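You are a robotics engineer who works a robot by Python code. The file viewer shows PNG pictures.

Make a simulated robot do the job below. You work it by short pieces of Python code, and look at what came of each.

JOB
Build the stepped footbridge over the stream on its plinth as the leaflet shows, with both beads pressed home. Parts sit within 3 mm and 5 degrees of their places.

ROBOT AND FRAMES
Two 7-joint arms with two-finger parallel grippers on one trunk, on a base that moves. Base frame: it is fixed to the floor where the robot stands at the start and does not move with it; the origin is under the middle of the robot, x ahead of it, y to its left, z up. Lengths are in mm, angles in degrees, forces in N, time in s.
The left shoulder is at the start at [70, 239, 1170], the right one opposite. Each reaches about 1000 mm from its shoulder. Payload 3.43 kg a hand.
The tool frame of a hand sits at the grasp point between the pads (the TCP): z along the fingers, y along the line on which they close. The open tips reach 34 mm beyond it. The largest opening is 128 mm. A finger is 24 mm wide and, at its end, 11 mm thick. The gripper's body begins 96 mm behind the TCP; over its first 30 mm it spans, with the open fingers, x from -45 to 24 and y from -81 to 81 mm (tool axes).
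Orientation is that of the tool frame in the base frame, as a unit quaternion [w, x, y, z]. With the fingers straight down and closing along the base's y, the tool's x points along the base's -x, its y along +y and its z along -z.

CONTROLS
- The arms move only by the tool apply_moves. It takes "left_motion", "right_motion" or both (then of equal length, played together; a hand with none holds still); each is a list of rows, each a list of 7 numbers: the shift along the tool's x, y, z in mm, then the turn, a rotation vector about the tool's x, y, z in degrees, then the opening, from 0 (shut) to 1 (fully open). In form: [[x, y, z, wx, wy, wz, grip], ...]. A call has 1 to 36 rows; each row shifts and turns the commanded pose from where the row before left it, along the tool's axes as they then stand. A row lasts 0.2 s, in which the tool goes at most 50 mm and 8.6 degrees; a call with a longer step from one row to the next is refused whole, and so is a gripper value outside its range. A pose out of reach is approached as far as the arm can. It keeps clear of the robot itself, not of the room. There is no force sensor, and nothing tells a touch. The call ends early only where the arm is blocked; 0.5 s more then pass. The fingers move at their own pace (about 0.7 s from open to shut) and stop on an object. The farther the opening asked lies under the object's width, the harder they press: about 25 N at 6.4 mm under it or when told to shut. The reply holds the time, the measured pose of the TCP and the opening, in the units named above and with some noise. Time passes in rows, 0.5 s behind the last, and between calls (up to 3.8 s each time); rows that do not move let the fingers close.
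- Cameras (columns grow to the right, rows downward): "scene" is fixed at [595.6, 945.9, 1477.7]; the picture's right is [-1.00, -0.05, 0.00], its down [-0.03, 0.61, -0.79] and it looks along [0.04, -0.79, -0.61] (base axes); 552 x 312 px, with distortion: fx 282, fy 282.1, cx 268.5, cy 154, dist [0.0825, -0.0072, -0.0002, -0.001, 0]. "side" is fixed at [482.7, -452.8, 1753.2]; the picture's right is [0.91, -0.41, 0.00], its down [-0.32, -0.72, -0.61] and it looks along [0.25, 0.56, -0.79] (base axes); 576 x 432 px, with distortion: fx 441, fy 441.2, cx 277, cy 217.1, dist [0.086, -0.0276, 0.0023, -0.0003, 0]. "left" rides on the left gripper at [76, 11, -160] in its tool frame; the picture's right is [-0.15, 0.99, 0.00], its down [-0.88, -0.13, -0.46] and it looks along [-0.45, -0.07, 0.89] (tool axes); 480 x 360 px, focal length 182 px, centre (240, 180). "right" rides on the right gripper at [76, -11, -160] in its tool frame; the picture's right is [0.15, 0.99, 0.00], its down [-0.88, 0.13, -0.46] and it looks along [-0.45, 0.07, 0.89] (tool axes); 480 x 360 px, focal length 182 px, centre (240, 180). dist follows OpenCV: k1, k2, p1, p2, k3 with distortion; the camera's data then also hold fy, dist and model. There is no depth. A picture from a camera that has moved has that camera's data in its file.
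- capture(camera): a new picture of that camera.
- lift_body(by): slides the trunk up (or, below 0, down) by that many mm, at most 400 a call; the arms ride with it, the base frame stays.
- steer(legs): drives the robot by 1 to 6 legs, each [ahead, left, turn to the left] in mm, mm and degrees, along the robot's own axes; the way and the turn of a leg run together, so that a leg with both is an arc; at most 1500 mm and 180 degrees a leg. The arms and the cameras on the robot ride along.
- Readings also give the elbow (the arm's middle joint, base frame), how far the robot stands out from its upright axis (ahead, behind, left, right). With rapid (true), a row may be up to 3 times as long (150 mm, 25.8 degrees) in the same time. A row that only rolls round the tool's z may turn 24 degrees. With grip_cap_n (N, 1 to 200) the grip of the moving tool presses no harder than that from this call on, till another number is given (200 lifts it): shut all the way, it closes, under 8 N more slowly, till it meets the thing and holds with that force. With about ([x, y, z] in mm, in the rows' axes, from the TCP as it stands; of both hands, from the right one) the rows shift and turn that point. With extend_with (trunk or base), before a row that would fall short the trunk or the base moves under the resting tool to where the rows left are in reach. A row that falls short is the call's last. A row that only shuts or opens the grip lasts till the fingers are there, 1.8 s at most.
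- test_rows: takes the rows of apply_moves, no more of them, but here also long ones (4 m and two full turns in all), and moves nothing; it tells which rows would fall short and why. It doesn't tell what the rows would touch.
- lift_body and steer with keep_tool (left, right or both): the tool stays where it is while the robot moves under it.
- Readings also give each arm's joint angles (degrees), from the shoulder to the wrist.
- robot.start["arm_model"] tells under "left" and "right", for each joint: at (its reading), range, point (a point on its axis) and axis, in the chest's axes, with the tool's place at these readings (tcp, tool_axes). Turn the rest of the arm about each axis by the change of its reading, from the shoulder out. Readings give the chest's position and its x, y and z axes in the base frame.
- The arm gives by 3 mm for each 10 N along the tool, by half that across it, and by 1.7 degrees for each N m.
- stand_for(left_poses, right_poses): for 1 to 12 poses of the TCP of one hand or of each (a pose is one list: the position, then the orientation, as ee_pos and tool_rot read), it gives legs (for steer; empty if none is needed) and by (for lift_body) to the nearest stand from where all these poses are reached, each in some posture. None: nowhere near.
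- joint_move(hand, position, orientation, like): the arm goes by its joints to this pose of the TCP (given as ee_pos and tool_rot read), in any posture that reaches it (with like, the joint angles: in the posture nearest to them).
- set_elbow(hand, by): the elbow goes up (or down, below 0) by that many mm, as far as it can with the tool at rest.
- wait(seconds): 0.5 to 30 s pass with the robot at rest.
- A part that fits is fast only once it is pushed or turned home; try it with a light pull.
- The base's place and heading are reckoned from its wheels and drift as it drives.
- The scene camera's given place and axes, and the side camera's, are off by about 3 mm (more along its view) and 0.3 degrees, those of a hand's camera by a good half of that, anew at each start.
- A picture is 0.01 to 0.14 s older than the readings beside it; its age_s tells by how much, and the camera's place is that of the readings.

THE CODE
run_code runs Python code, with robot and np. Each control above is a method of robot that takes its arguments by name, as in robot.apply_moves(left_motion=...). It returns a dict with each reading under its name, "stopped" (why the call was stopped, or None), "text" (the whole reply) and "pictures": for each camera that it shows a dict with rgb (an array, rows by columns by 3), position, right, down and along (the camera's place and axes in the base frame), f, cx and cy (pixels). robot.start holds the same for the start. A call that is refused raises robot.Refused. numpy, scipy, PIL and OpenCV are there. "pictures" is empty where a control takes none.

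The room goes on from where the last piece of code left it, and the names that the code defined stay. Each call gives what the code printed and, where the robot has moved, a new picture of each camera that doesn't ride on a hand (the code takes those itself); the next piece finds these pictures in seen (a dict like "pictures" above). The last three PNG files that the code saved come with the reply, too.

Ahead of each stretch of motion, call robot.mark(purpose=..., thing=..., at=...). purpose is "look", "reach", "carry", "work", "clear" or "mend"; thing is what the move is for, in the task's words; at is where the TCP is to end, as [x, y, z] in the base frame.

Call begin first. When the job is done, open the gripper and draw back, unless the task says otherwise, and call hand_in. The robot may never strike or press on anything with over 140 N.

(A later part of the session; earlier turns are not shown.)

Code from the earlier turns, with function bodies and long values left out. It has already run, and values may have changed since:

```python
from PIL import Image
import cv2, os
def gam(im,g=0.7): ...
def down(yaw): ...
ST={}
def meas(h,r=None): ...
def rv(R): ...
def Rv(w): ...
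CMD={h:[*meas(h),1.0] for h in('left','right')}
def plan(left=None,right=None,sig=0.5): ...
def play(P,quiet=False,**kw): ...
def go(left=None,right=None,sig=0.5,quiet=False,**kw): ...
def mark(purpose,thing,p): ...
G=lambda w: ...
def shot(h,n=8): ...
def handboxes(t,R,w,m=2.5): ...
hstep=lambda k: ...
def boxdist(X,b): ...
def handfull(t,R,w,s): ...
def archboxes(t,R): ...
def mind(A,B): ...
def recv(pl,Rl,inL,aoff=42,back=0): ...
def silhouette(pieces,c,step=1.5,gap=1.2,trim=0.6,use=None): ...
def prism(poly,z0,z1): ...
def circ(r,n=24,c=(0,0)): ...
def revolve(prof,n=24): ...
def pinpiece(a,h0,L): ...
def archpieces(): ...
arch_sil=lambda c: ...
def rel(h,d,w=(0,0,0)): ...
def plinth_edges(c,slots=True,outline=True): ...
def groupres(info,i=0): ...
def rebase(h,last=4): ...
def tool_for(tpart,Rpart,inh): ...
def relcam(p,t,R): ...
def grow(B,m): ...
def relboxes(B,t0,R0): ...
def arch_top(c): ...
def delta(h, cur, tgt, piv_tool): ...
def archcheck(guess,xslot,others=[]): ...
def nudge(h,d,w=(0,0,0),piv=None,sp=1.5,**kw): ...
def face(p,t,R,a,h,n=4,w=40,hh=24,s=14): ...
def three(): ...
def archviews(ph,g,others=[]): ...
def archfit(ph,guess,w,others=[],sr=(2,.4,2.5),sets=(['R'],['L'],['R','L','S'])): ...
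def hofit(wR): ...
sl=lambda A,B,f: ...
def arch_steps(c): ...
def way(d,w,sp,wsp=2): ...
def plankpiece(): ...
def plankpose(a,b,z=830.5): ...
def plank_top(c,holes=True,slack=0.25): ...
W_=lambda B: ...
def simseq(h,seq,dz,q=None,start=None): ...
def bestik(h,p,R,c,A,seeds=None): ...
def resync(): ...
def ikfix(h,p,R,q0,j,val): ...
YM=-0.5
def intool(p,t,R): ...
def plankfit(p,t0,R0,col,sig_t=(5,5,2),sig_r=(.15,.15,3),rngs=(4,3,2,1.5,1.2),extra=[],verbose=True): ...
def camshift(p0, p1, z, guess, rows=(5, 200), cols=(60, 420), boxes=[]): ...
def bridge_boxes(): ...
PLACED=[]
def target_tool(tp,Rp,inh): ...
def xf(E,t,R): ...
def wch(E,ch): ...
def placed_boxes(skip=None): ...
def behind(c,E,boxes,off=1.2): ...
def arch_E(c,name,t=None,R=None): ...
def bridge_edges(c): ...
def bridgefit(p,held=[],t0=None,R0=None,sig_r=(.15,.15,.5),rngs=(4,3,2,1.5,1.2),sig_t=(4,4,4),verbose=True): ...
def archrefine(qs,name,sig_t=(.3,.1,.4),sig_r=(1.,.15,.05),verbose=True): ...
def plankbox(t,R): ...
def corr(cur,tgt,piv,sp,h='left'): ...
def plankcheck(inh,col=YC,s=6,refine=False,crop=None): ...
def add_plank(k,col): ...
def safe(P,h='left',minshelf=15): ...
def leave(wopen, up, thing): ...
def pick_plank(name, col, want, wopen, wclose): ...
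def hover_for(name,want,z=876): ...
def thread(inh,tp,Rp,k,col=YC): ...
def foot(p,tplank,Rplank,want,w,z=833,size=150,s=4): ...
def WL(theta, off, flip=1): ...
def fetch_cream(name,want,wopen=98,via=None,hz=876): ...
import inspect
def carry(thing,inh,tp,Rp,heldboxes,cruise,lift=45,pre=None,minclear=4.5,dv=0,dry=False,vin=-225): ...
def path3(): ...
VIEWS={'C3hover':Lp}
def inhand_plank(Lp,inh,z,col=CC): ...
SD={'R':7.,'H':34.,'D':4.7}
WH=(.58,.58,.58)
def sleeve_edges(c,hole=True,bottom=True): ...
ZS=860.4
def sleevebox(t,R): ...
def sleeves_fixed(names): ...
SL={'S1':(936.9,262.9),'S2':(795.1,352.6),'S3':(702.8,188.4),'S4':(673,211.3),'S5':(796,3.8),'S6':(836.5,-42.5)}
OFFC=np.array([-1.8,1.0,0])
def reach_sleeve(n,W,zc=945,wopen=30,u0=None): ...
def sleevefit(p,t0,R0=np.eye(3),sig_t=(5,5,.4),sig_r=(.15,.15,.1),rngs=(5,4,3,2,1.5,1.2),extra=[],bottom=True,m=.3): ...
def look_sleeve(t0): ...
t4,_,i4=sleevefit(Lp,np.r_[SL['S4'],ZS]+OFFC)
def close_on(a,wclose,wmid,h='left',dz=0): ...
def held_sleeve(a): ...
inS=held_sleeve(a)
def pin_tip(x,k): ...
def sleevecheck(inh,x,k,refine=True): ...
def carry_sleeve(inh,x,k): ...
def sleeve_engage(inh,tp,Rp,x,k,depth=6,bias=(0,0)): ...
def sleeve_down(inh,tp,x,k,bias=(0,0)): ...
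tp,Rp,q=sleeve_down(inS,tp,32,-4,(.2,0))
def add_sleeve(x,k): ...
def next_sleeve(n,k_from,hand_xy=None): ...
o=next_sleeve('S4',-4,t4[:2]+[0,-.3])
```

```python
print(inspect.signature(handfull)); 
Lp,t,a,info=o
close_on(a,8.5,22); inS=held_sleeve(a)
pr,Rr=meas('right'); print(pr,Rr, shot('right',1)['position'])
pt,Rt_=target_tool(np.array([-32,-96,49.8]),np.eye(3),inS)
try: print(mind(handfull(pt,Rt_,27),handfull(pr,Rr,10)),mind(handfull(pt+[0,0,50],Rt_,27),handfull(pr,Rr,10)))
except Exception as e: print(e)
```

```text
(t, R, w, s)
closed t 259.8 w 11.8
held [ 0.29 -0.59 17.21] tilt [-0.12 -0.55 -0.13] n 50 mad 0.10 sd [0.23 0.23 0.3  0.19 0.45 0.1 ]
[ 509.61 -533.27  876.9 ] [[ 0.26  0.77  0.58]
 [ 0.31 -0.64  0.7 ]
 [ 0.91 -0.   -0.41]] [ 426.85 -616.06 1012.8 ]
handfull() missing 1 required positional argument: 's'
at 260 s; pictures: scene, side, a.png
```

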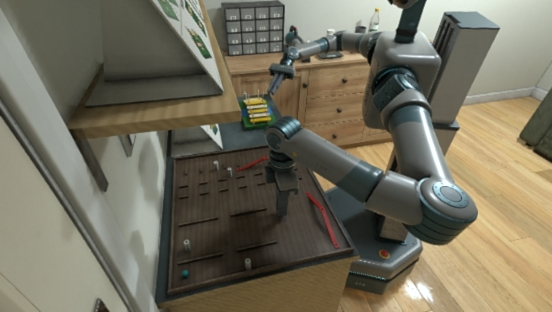

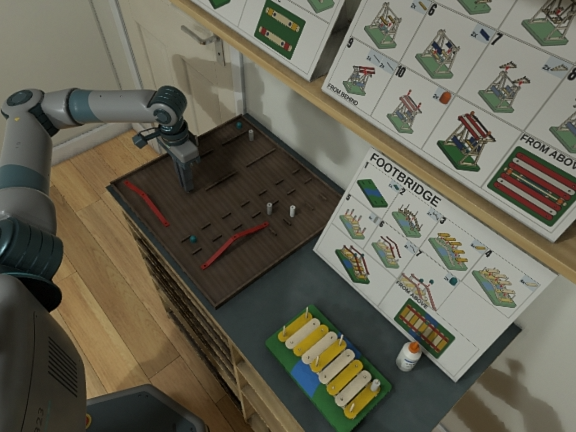

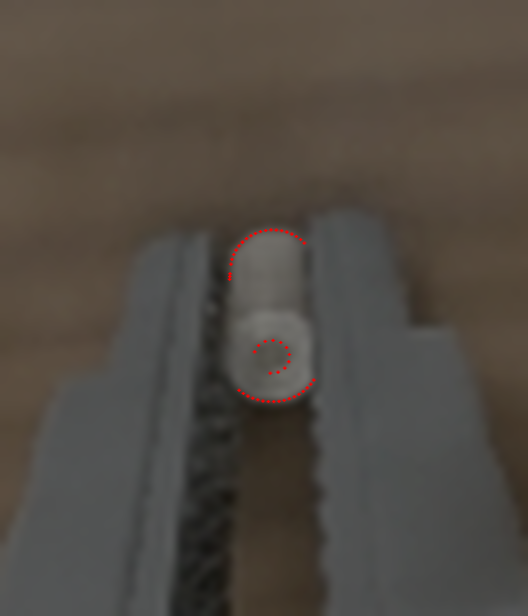

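```python
if carry_sleeve(inS,-32,-4): tp,Rp,q=sleevecheck(inS,-32,-4)
```

```text
clearance [np.float64(7.7942286340598725), np.float64(7.7942286340598725)] rows 25
left t 265.9 n 25 cmd [ 592.34 -478.67  960.51] meas-cmd [ 0.51 -1.21  1.99] rot [ 0.1   0.15 -0.02] w 11.7 elbow [ 615. -139. 1243.] q [112.4, 0.6, -105.4, 78.7, 115.8, -80.5, 98.9] chest z 1085.8
bridge [ 623.68 -385.    843.17] [-0.13 -0.03  0.2 ] n 424 mad 0.14 | top [-32.15 -95.21 102.78] tilt [0.24 0.13] bottom-tip [-0.23  0.93  7.48] | slip [-0.1   0.11 -0.  ] n 21
  near [-31.97   0.12   0.  ] [-0.   -0.06  0.01] n 31 mad 0.17 mid tip [-32.07   0.12  93.5 ]
at 266 s; pictures: scene, side, a.png
```

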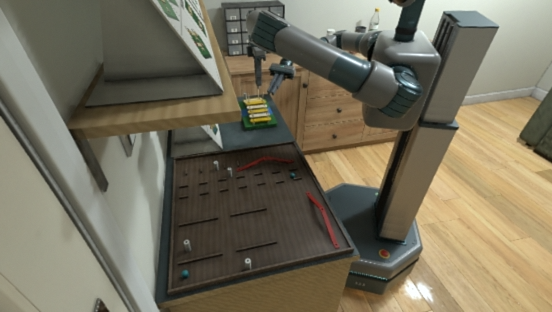

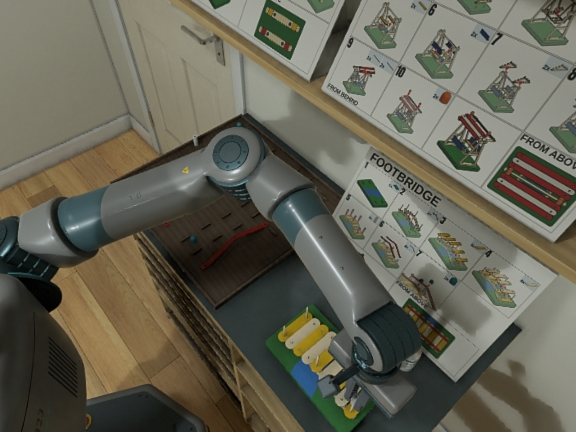

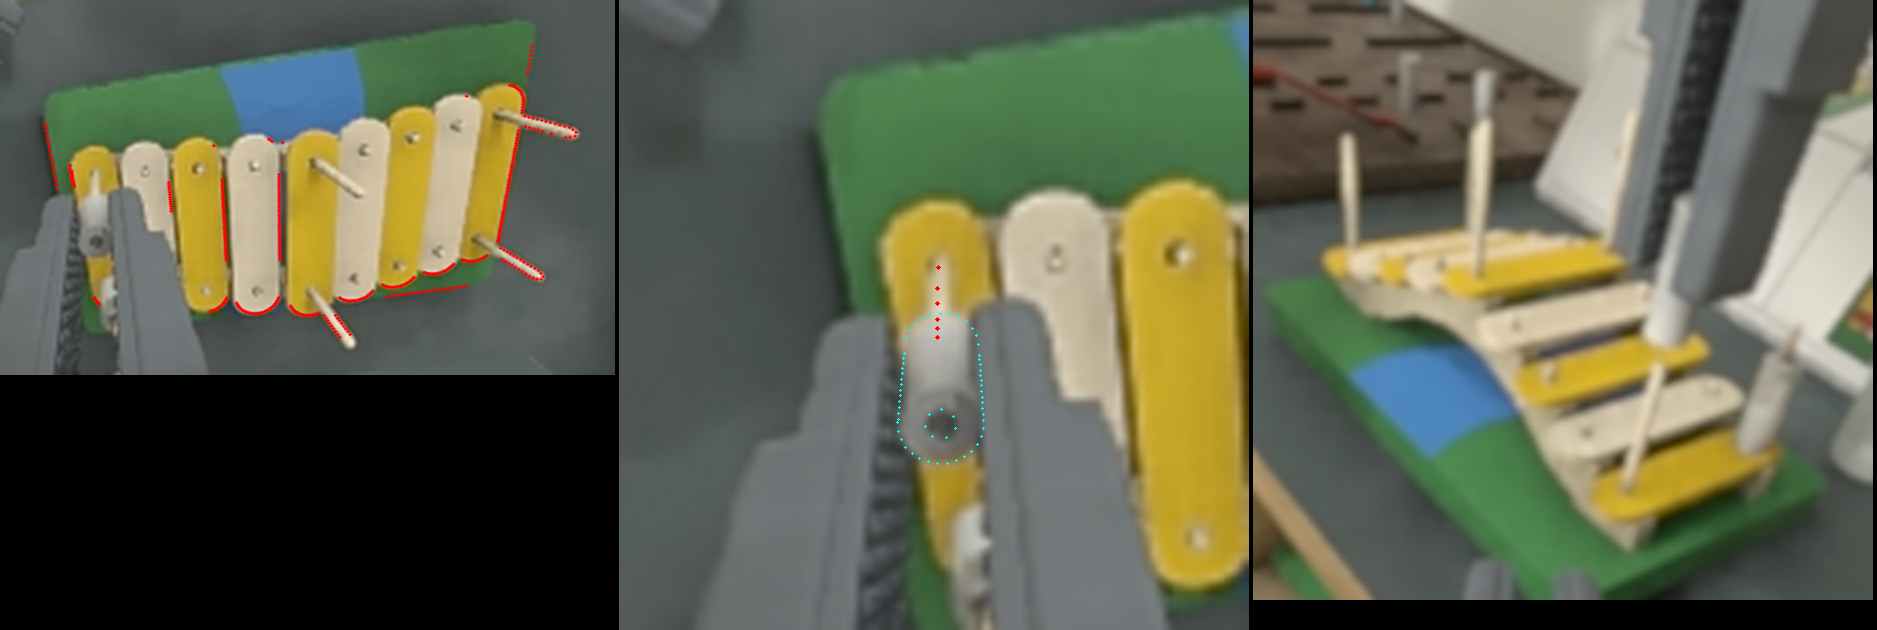

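```python
def thread_sleeve(inh,tp,Rp,x,k):
    tp,Rp,q=sleeve_engage(inh,tp,Rp,x,k,bias=(.15,.1))
    e=tp-[0,0,SD['H']]-pin_tip(x,k)
    if e[2]>-3.8 or np.abs(e[:2]).max()>1.1: print('held up?'); return tp,Rp,False
    tp,Rp,q=sleeve_down(inh,tp,x,k,(.1,.2))
    return tp,Rp,bool(tp[2]<hstep(k)+4+SD['H']+1.5)
tp,Rp,ok=thread_sleeve(inS,tp,Rp,-32,-4); print(ok)
```

```text
bridge [ 624.16 -384.94  842.32] [-0.1   0.01  0.22] n 391 mad 0.13 | top [-31.9  -95.27  89.79] tilt [0.2  0.14] bottom-tip [ 0.02  0.85 -5.51] | slip [-0.11  0.11 -0.  ] n 23
  near [-32.01   0.13   0.  ] [ 0.   -0.12  0.01] n 26 mad 0.11 mid tip [-32.21   0.13  93.5 ]
bridge [ 623.66 -384.09  842.17] [ 0.07  0.08 -0.04] n 222 mad 0.13 | top [-31.02 -96.53  50.85] tilt [0.11 0.01] bottom-tip [  0.98  -0.47 -44.45] | slip [ 0.13 -0.07  0.  ] n 25
  near [-31.97   0.04   0.01] [0.   0.04 0.01] n 24 mad 0.12 mid tip [-31.91   0.04  93.51]
True
at 269 s; pictures: scene, side
```

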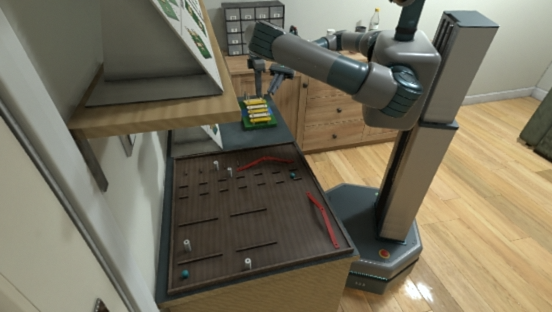

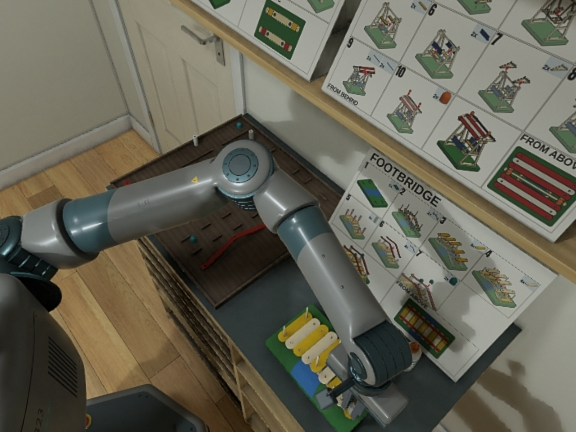

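```python
def save(p,name,scale=1,crop=None):
    im=np.asarray(p['rgb'] if isinstance(p,dict) else p)
    if crop: im=im[crop[1]:crop[3],crop[0]:crop[2]]
    scale=min(scale,1700/im.shape[1],1700/im.shape[0])
    Image.fromarray(cv2.resize(im,None,fx=scale,fy=scale,interpolation=cv2.INTER_CUBIC)).save(name)
tp,Rp,q=sleevecheck(inS,-32,-4); _=sleeves_fixed(['S1','S2'])
```

```text
bridge [ 623.66 -384.09  842.18] [ 0.06  0.08 -0.04] n 222 mad 0.13 | top [-31.02 -96.53  50.84] tilt [0.11 0.01] bottom-tip [  0.98  -0.46 -44.46] | slip [ 0.13 -0.07  0.  ] n 25
  near [-31.98   0.04   0.01] [0.   0.04 0.01] n 24 mad 0.14 mid tip [-31.92   0.04  93.51]
S1 [936.96 262.84 860.4 ] 98 0.07
S2 [795.12 352.56 860.4 ] 83 0.11
at 269 s; pictures: a.png, b.png
```

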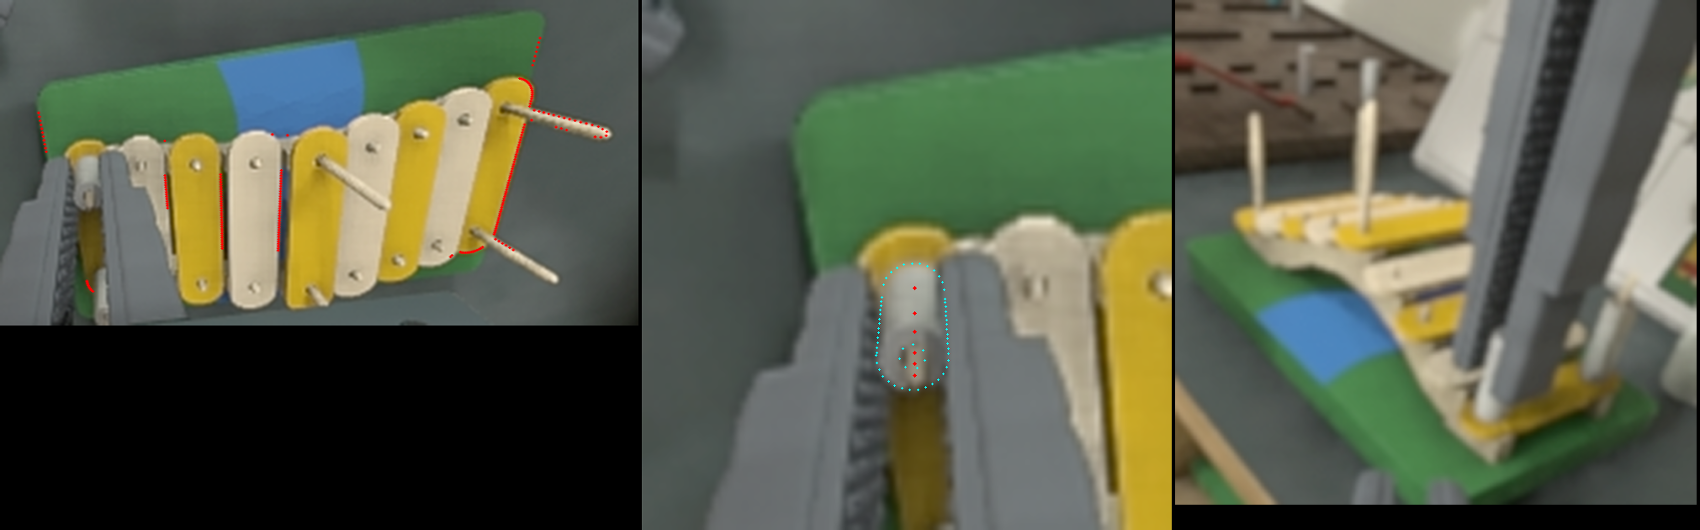

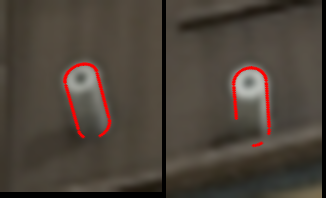

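```python
add_sleeve(-32,-4)
o=next_sleeve('S2',-4,np.array([793.,353.6]))
```

```text
[ 4.   6.5 12.5 37.1 12.9 13.1 31.4 39.8 39.  65. ] 2.9
left t 276.7 n 29 cmd [793.  354.1 875. ] meas-cmd [ 2.19 -0.57  0.  ] rot [ 0.02  0.11 -0.2 ] w 29.5 elbow [ 467.  443. 1079.] q [114.7, 93.2, -108.1, 87.5, 88.4, -96.4, 20.3] chest z 1082.1
sleeve [792.37 353.46 860.4 ] in tool [ 1.93  0.35 15.58] n 120 mad 0.09
at 277 s; pictures: scene, side, a.png
```

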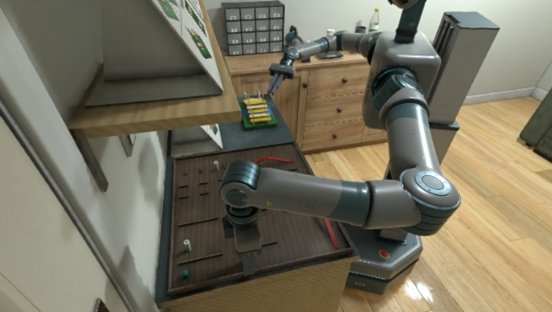

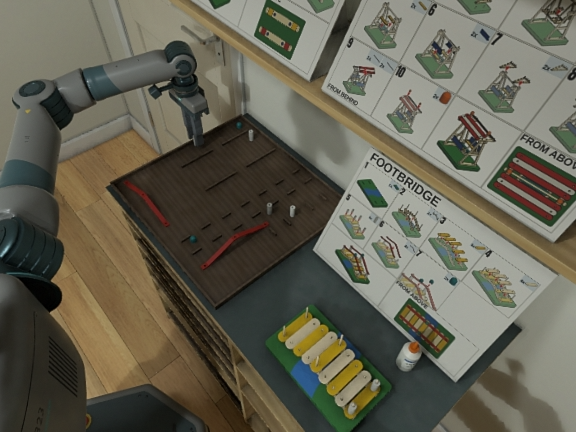

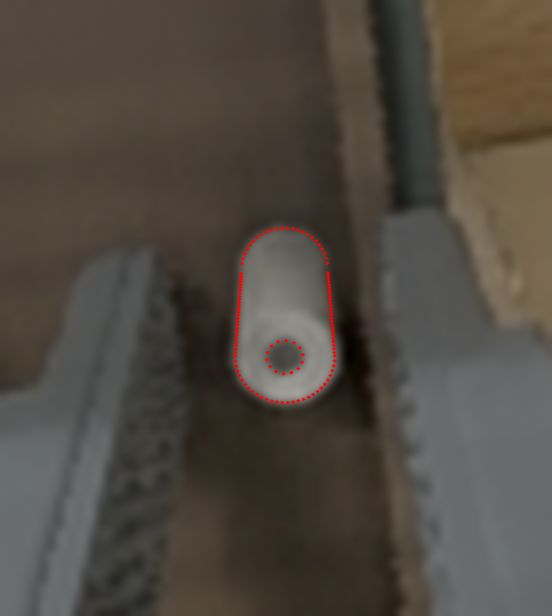

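```python
def take_sleeve(o,x,k):
    Lp,t,a,info=o
    if info['n']<90 or info['mad']>.2 or abs(a[1]-YM)>5 or abs(a[0])>5: print('look again'); return
    close_on(a,8.5,22); inh=held_sleeve(a)
    if not(10.5<ST['left_width']<13.6) or abs(inh[0][1]-YM)>.6 or abs(inh[0][0]-a[0])>1.5: print('odd grip'); return inh,None,None
    if carry_sleeve(inh,x,k): return (inh,)+sleevecheck(inh,x,k)[:2]
    return inh,None,None
inS,tp,Rp=take_sleeve(o,32,0)
```

```text
closed t 277.6 w 12.3
held [ 1.63 -0.6  15.57] tilt [ 0.01  0.01 -0.29] n 55 mad 0.11 sd [0.24 0.24 0.3  0.19 0.45 0.1 ]
clearance [np.float64(7.7942286340599125), np.float64(7.7942286340599125)] rows 25
left t 283.9 n 25 cmd [ 657.23 -382.51  990.87] meas-cmd [0.59 1.89 0.83] rot [ 0.02  0.24 -0.08] w 12.3 elbow [ 661.  -40. 1231.] q [111.1, 15.5, -98.8, 87.3, 110.4, -88.0, 95.8] chest z 1082.3
bridge [ 623.89 -383.65  842.36] [-0.01  0.04  0.11] n 644 mad 0.16 | top [ 32.82   2.39 134.73] tilt [0.06 0.16] bottom-tip [0.72 2.43 7.43] | slip [0.02 0.02 0.  ] n 33
  far [31.97  0.05  0.  ] [-0.   -0.17  0.01] n 8 mad 0.10 mid tip [31.69  0.05 93.5 ]
at 284 s; pictures: scene, side, a.png
```

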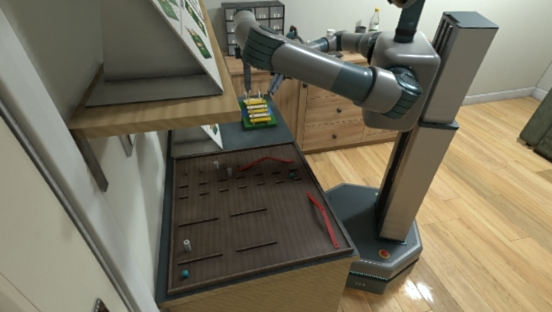

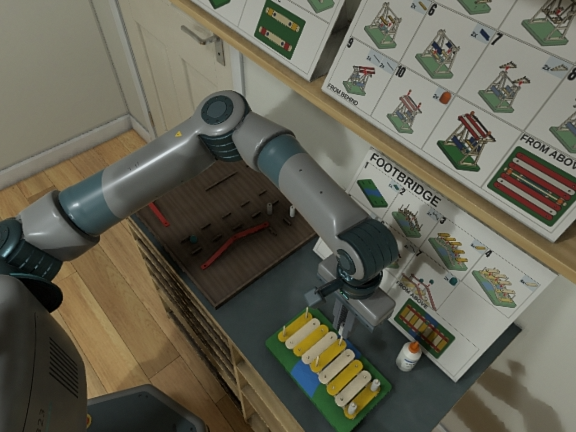

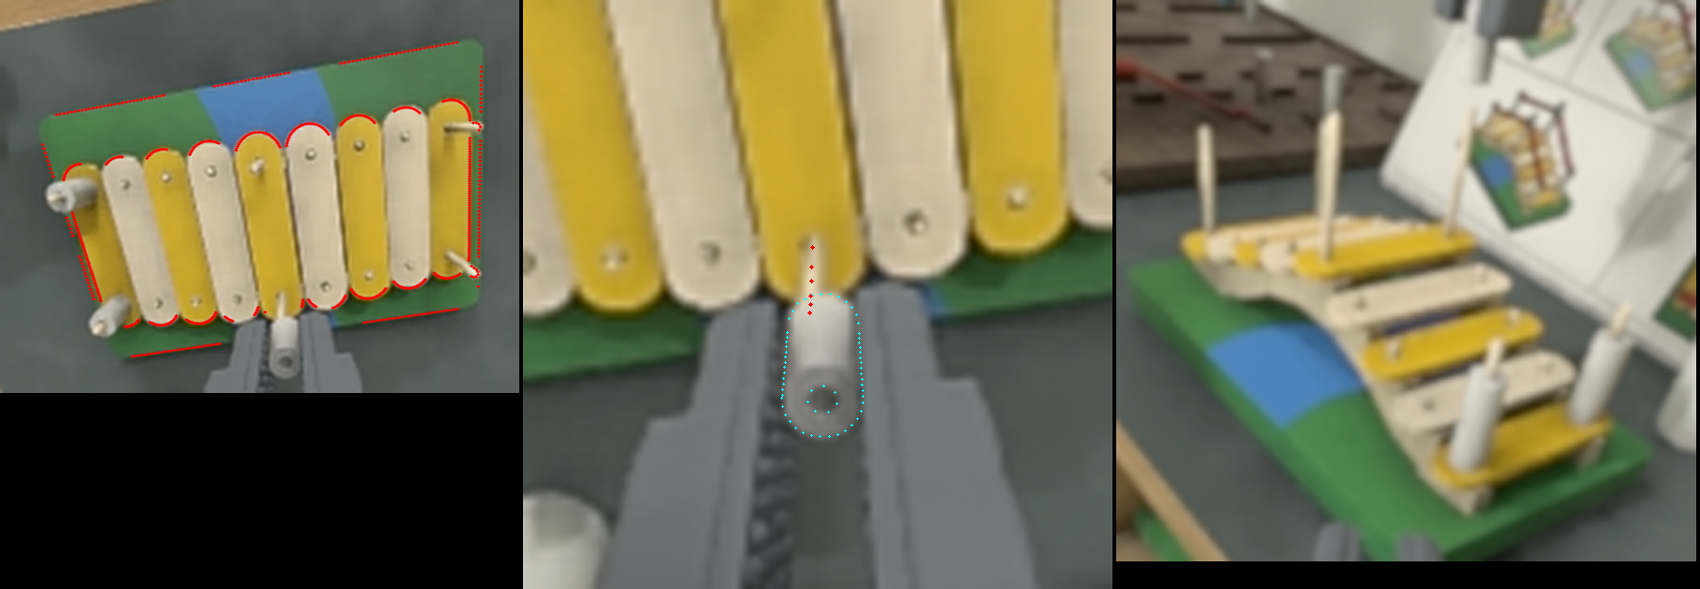

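```python
def soften(tp,x,k,E0=(.3,1.3),f=.4):
    # part of an unusual tracking error goes away by itself in the next small move
    e=tp[:2]-pin_tip(x,k)[:2]; return tp-np.r_[f*(e-E0),0]
tp,Rp,ok=thread_sleeve(inS,soften(tp,32,0),Rp,32,0); print(ok); _=sleeves_fixed(['S1'])
```

```text
bridge [ 623.29 -384.97  842.13] [-0.07  0.02  0.17] n 625 mad 0.16 | top [ 32.14  -0.45 121.2 ] tilt [0.06 0.15] bottom-tip [ 0.05 -0.41 -6.1 ] | slip [0.01 0.05 0.  ] n 33
  far [31.95  0.05  0.  ] [-0.   -0.28  0.01] n 9 mad 0.07 mid tip [31.49  0.05 93.5 ]
bridge [ 623.05 -384.55  840.73] [-0.04 -0.03  0.1 ] n 587 mad 0.19 | top [32.04 -0.61 81.61] tilt [0.12 0.16] bottom-tip [ -0.06  -0.54 -45.69] | slip [ 0.39 -0.25  0.01] n 23
  far [31.94  0.09  0.  ] [-0.   -0.35  0.02] n 23 mad 0.10 mid tip [31.36  0.1  93.5 ]
True
S1 [936.95 262.82 860.4 ] 98 0.07
at 287 s; pictures: scene, side, a.png, b.png
```

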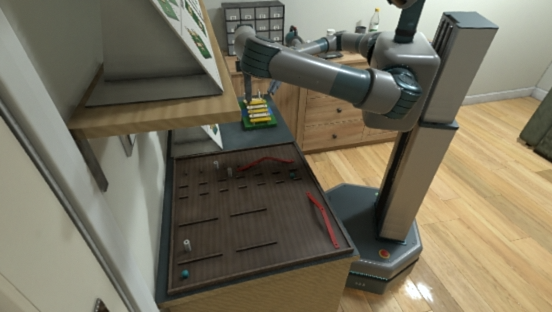

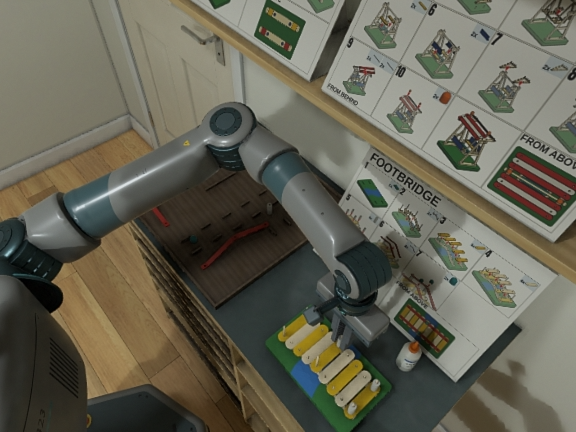

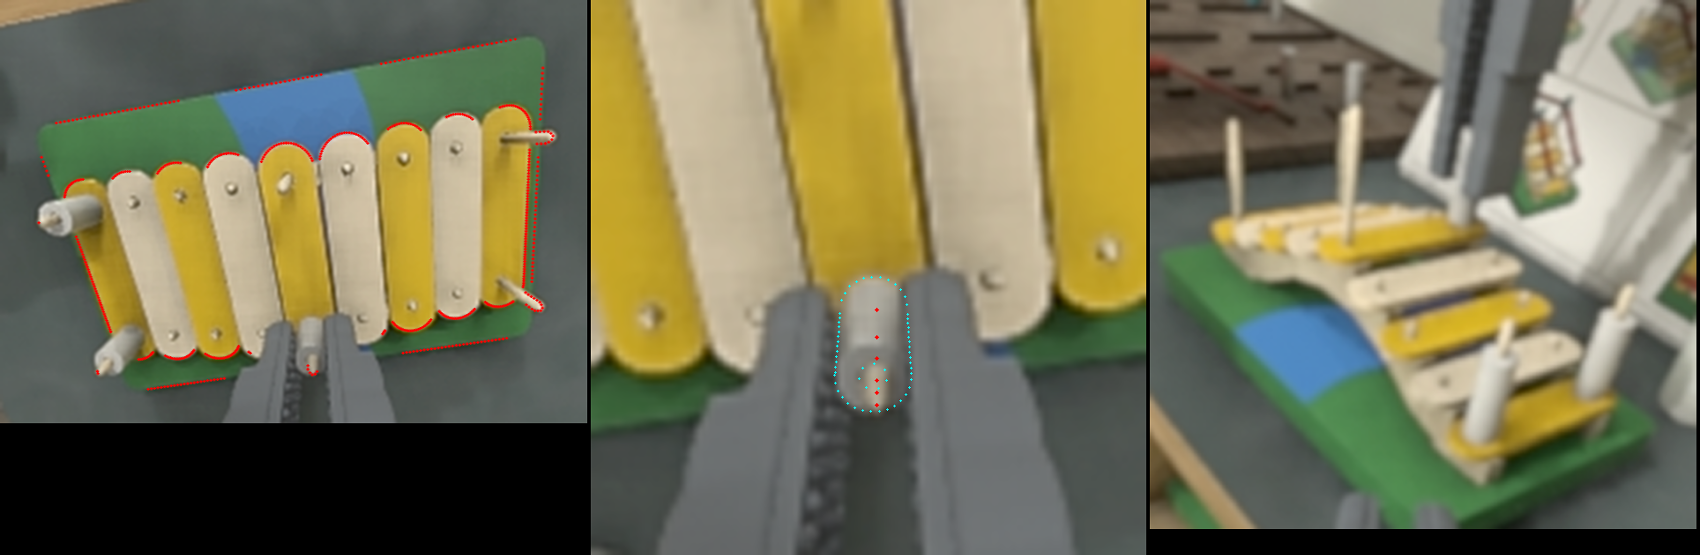

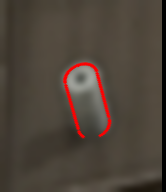

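```python
add_sleeve(32,0)
o=next_sleeve('S1',0,np.array([933.,264.]))
```

```text
[ 6.2  6.3  7.  16.4 39.5 36.5 51.1] 1.0
left t 294.1 n 25 cmd [933.  264.5 875. ] meas-cmd [ 3.36 -0.39  0.5 ] rot [0.13 0.1  0.25] w 29.3 elbow [ 601.  329. 1115.] q [104.2, 69.2, -107.3, 60.6, 96.2, -88.8, 16.9] chest z 1080.5
sleeve [933.62 264.13 860.37] in tool [ 1.12  0.95 16.07] n 120 mad 0.13
at 294 s; pictures: scene, side, a.png
```

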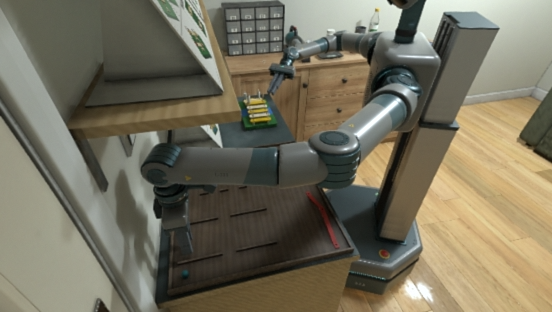

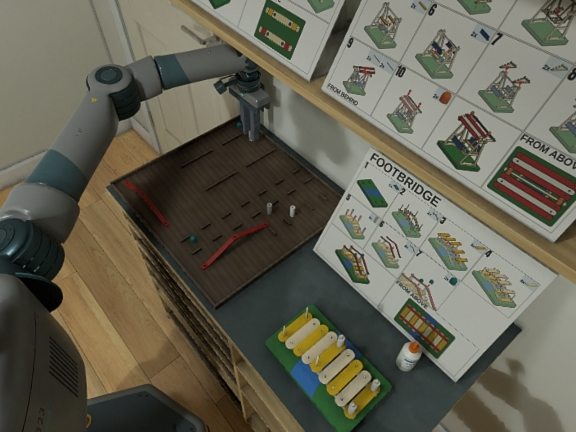

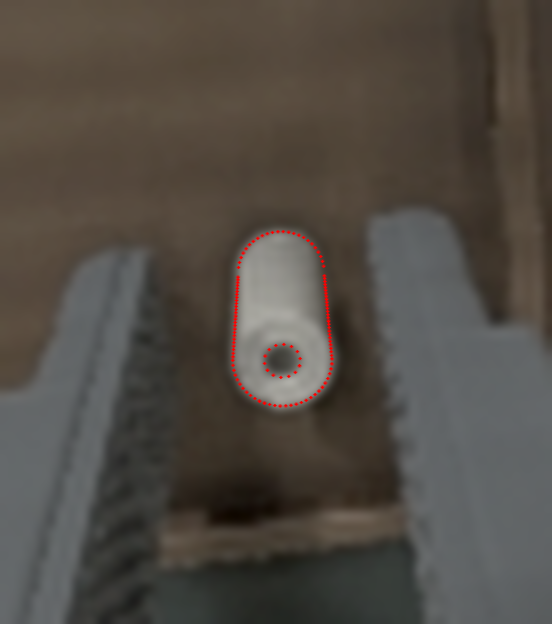

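```python
inS,tp,Rp=take_sleeve(o,-32,0)
```

```text
closed t 295.0 w 11.9
held [ 0.91 -0.45 16.07] tilt [ 0.04 -0.02  0.11] n 51 mad 0.08 sd [0.22 0.2  0.3  0.19 0.44 0.1 ]
clearance [np.float64(7.7942286340599125), np.float64(7.7942286340599125)] rows 25
left t 301.2 n 25 cmd [ 592.52 -382.85  991.37] meas-cmd [2.02 1.04 2.03] rot [ 0.1   0.19 -0.03] w 11.8 elbow [ 653.  -48. 1250.] q [113.6, 14.0, -98.9, 96.1, 112.5, -85.0, 105.5] chest z 1082.5
bridge [ 622.98 -384.52  842.64] [-0.02  0.    0.18] n 316 mad 0.14 | top [-30.42   1.87 135.22] tilt [0.12 0.01] bottom-tip [1.58 1.94 7.92] | slip [-0.19  0.05 -0.01] n 22
  near [-32.     0.02   0.  ] [-0.   -0.01 -0.  ] n 7 mad 0.09 mid tip [-32.02   0.02  93.5 ]
at 301 s; pictures: scene, side, a.png
```

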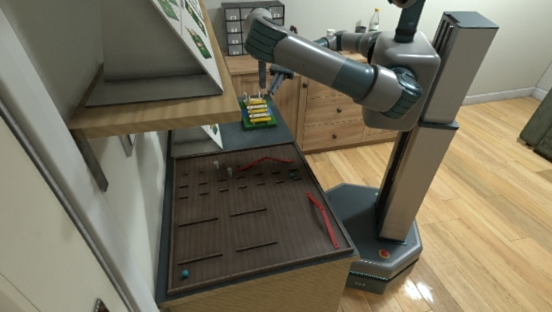

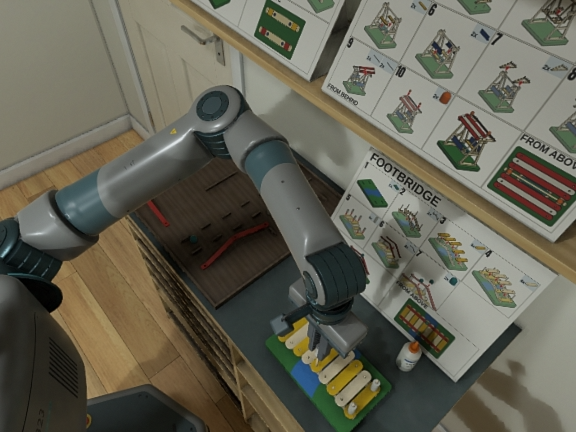

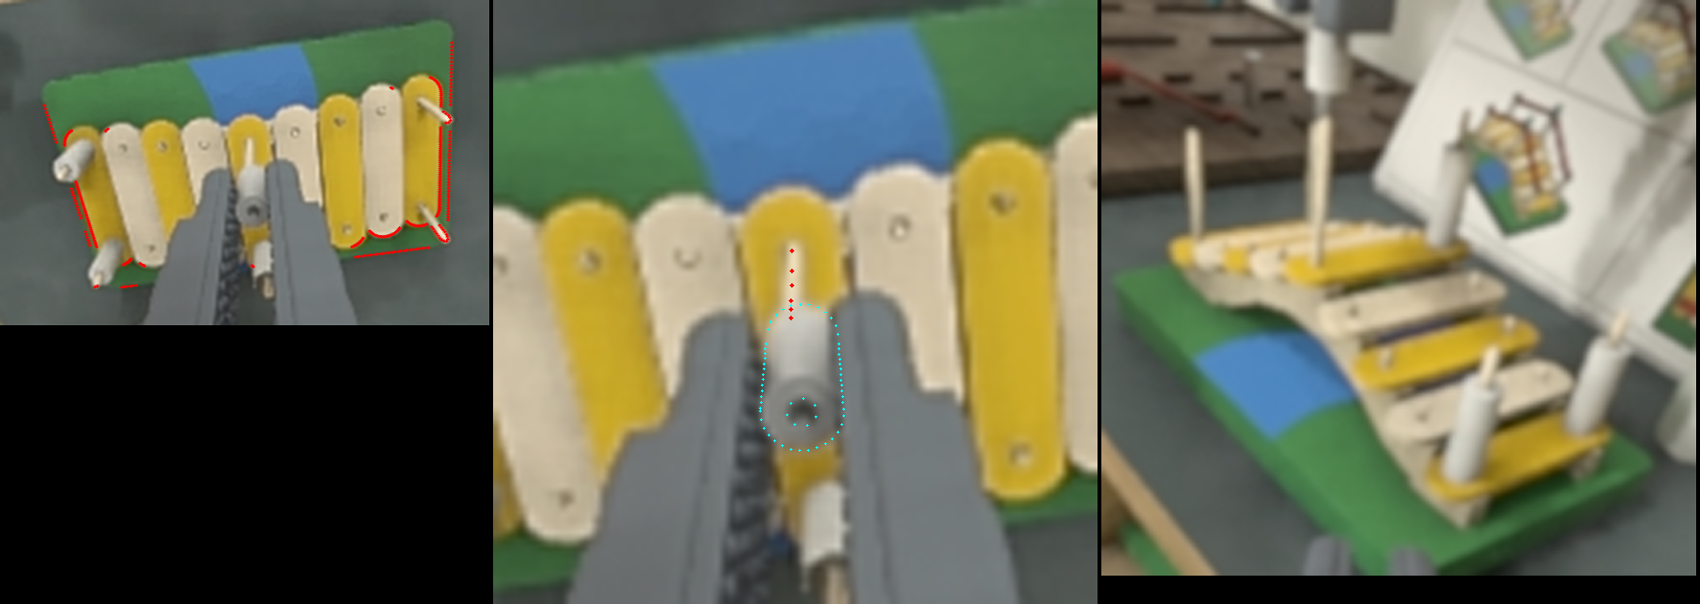

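```python
tp,Rp,ok=thread_sleeve(inS,soften(tp,-32,0),Rp,-32,0); print(ok); _=sleeves_fixed(['S5','S6'])
```

```text
bridge [ 623.5  -384.55  842.86] [-0.03  0.03  0.06] n 309 mad 0.14 | top [-31.26  -0.65 121.21] tilt [ 0.22 -0.05] bottom-tip [ 0.76 -0.53 -6.09] | slip [-0.11  0.08 -0.  ] n 24
  near [-31.98   0.06   0.  ] [-0.    0.13 -0.  ] n 9 mad 0.07 mid tip [-31.78   0.06  93.5 ]
bridge [ 622.77 -385.49  841.7 ] [-0.07 -0.    0.1 ] n 292 mad 0.19 | top [-31.41   0.13  81.76] tilt [0.16 0.09] bottom-tip [  0.54   0.22 -45.54] | slip [ 0.29 -0.15  0.01] n 21
  near [-32.04   0.08   0.  ] [-0.   -0.26  0.  ] n 15 mad 0.14 mid tip [-32.46   0.08  93.5 ]
True
S5 [796.11   4.89 860.4 ] 94 0.10
S6 [837.34 -43.13 860.4 ] 76 0.10
at 305 s; pictures: scene, side, a.png, b.png
```

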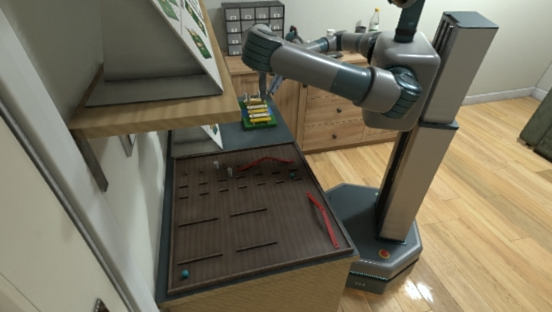

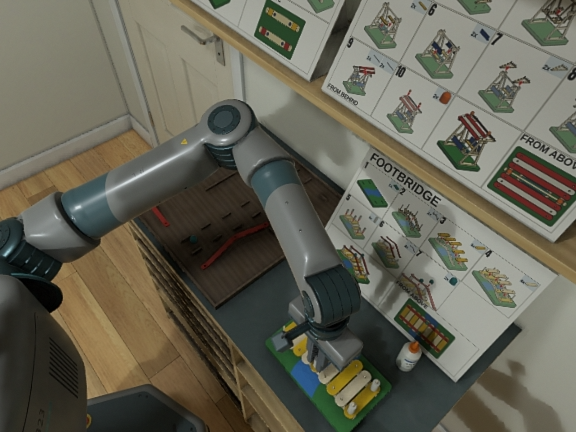

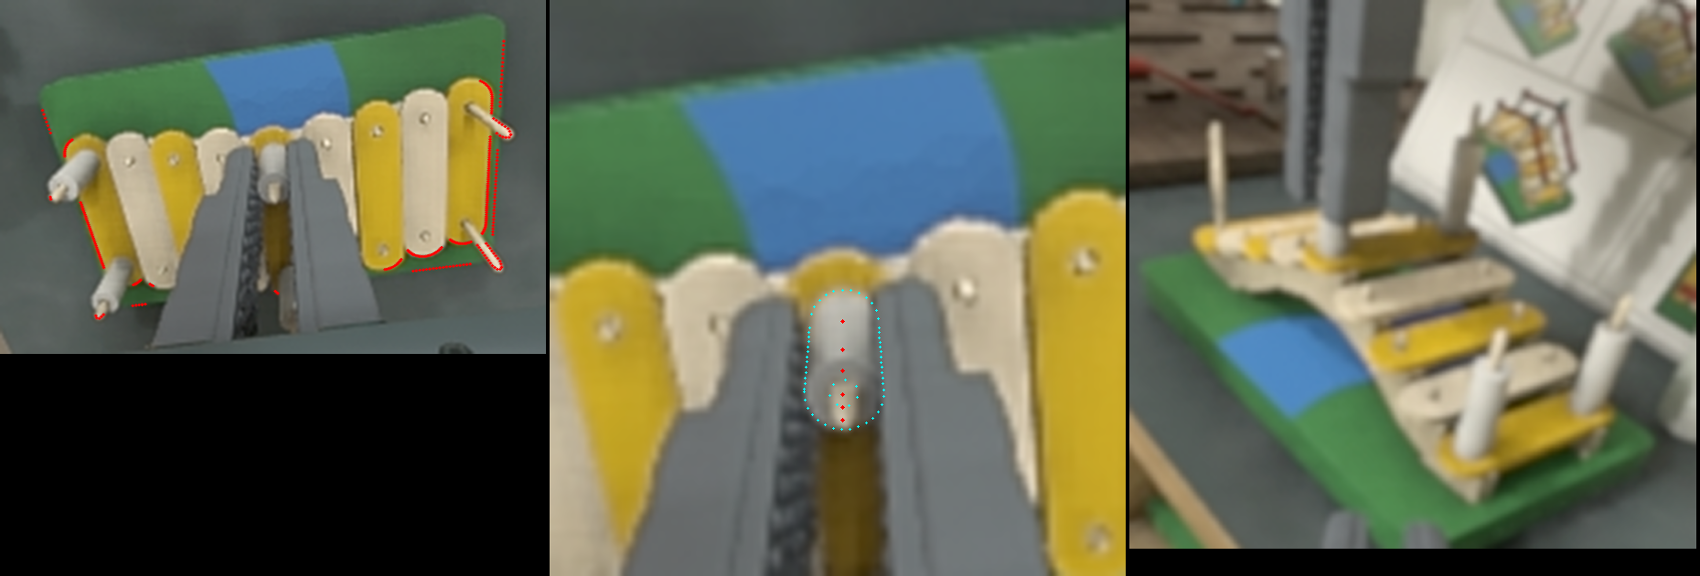

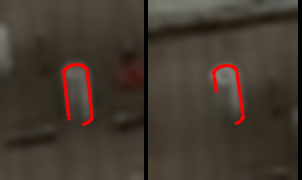

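```python
def rise_off(k_from,zc):
    p=CMD['left'][0]
    W=[(p+[0,0,8],None,None,12),(p+[0,0,40],None,None,26)]
    if k_from==-4: W+=[(np.r_[p[0],p[1]+25,zc-4],None,None),(np.r_[p[0],-390,zc+2],None,None)]
    else: W+=[(p+[0,0,50],None,None,20),(p+[0,14,56],None,None,26)]
    return W
def next_sleeve(n,k_from,hand_xy):
    p=CMD['left'][0]; zc=984 if k_from<=0 else 952
    g=np.r_[hand_xy,875.]; g[1]-=YM
    W=rise_off(k_from,zc)
    d=np.r_[g[:2]-[p[0],-240],0]; d/=np.linalg.norm(d)
    W+=[((p[0]+8*d[0],-255 if k_from<4 else -245,min(W[-1][0][2],975)),None,None),(g+[0,0,62]-d*25,down(0),G(30)),(g+[0,0,38],None,None,26),(g+[0,0,10],None,None,16),(g,None,None,8)]
    mark('clear','white sleeve',W[2][0]); go(left=[(p+[0,0,.6],None,G(27),3)],sig=.1,quiet=True)
    P=plan(left=W); BW=W_(bridge_boxes())
    ds=[[mind(handboxes(a,Ra,g_*128,0),BW) for a,Ra,g_ in X['left'] if a[1]<-200] for X in (P,plan(left=W,sig=1.))]; print(np.round(ds[0],1),np.round(ds[1],1))
    if min(ds[0][2:])>4 and min(ds[1][3:])>3 and safe(P):
        mark('reach','white sleeve',g); play(P); return look_sleeve(np.r_[g[:2],ZS])
add_sleeve(-32,0)
o=next_sleeve('S5',0,np.array([792.,6.]))
```

```text
[ 6.6  6.6 12.5 19.1 28.2 42.7 36.5 51.9] [ 6.6  6.6  6.8  7.9 14.3 27.2 42.8 36.7 51.4]
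left t 310.7 n 20 cmd [792.    6.5 875. ] meas-cmd [0.22 0.53 1.7 ] rot [ 0.28  0.31 -0.09] w 30.0 elbow [ 621.  301. 1138.] q [106.5, 63.7, -107.6, 104.4, 96.4, -85.7, 65.3] chest z 1085.9
sleeve [794.76   7.68 860.36] in tool [-1.68  0.61 16.91] n 120 mad 0.14
at 311 s; pictures: scene, side, a.png
```

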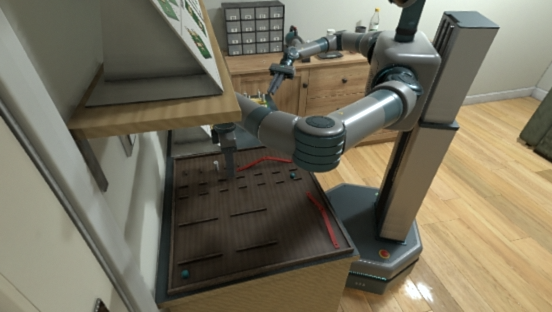

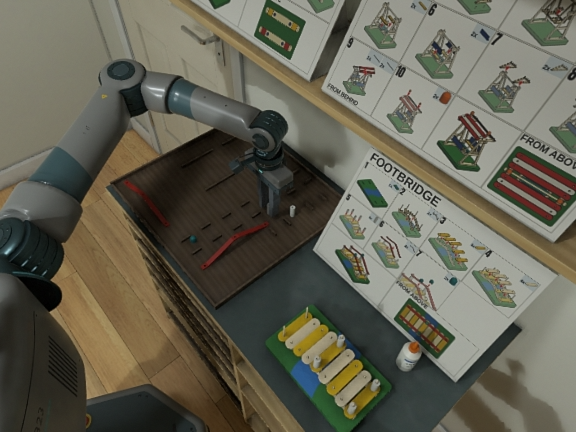

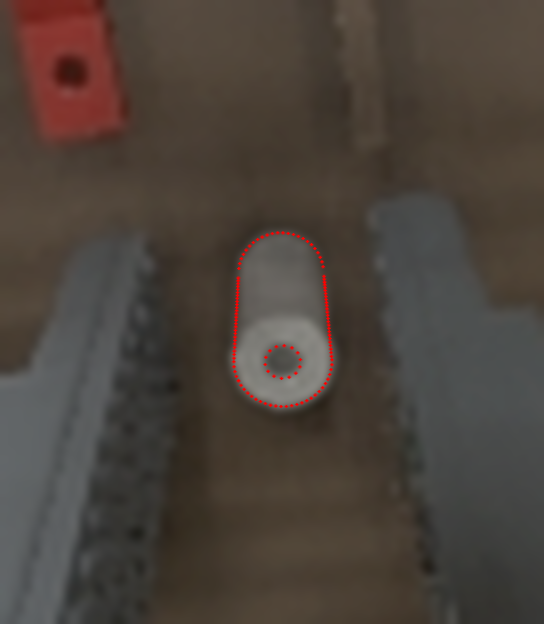

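```python
VIEWS['S5']=shot('left',16)
t6,_,i6=sleevefit(VIEWS['S5'],np.array([834,-41,ZS])); print('S6',t6,i6['n'],i6['mad'])
save(gam(VIEWS['S5']['rgb'],.8),'c.png',3)
inS,tp,Rp=take_sleeve(o,32,4)
```

```text
S6 [834.  -41.  860.4] 0 nan
closed t 311.1 w 11.6
held [-1.21 -0.49 16.94] tilt [ 0.1  -0.67 -0.14] n 51 mad 0.14 sd [0.23 0.22 0.3  0.19 0.56 0.1 ]
clearance [np.float64(7.79422863405984), np.float64(7.79422863405984)] rows 15
left t 315.1 n 15 cmd [ 654.3  -286.64  960.26] meas-cmd [0.48 0.77 3.04] rot [ 0.01  0.12 -0.  ] w 11.6 elbow [ 675.   52. 1218.] q [111.1, 28.0, -100.8, 103.3, 108.5, -85.1, 98.8] chest z 1082.0
bridge [ 623.44 -383.34  843.02] [ 0.11 -0.02  0.18] n 693 mad 0.13 | top [ 32.73  96.25 103.49] tilt [-0.07  0.05] bottom-tip [0.7  0.21 8.19] | slip [ 0.09 -0.03  0.  ] n 30
  far [32.   -0.06  0.  ] [ 0.   -0.04 -0.02] n 11 mad 0.09 mid tip [31.93 -0.06 93.5 ]
at 315 s; pictures: scene, side, c.png, a.png
```

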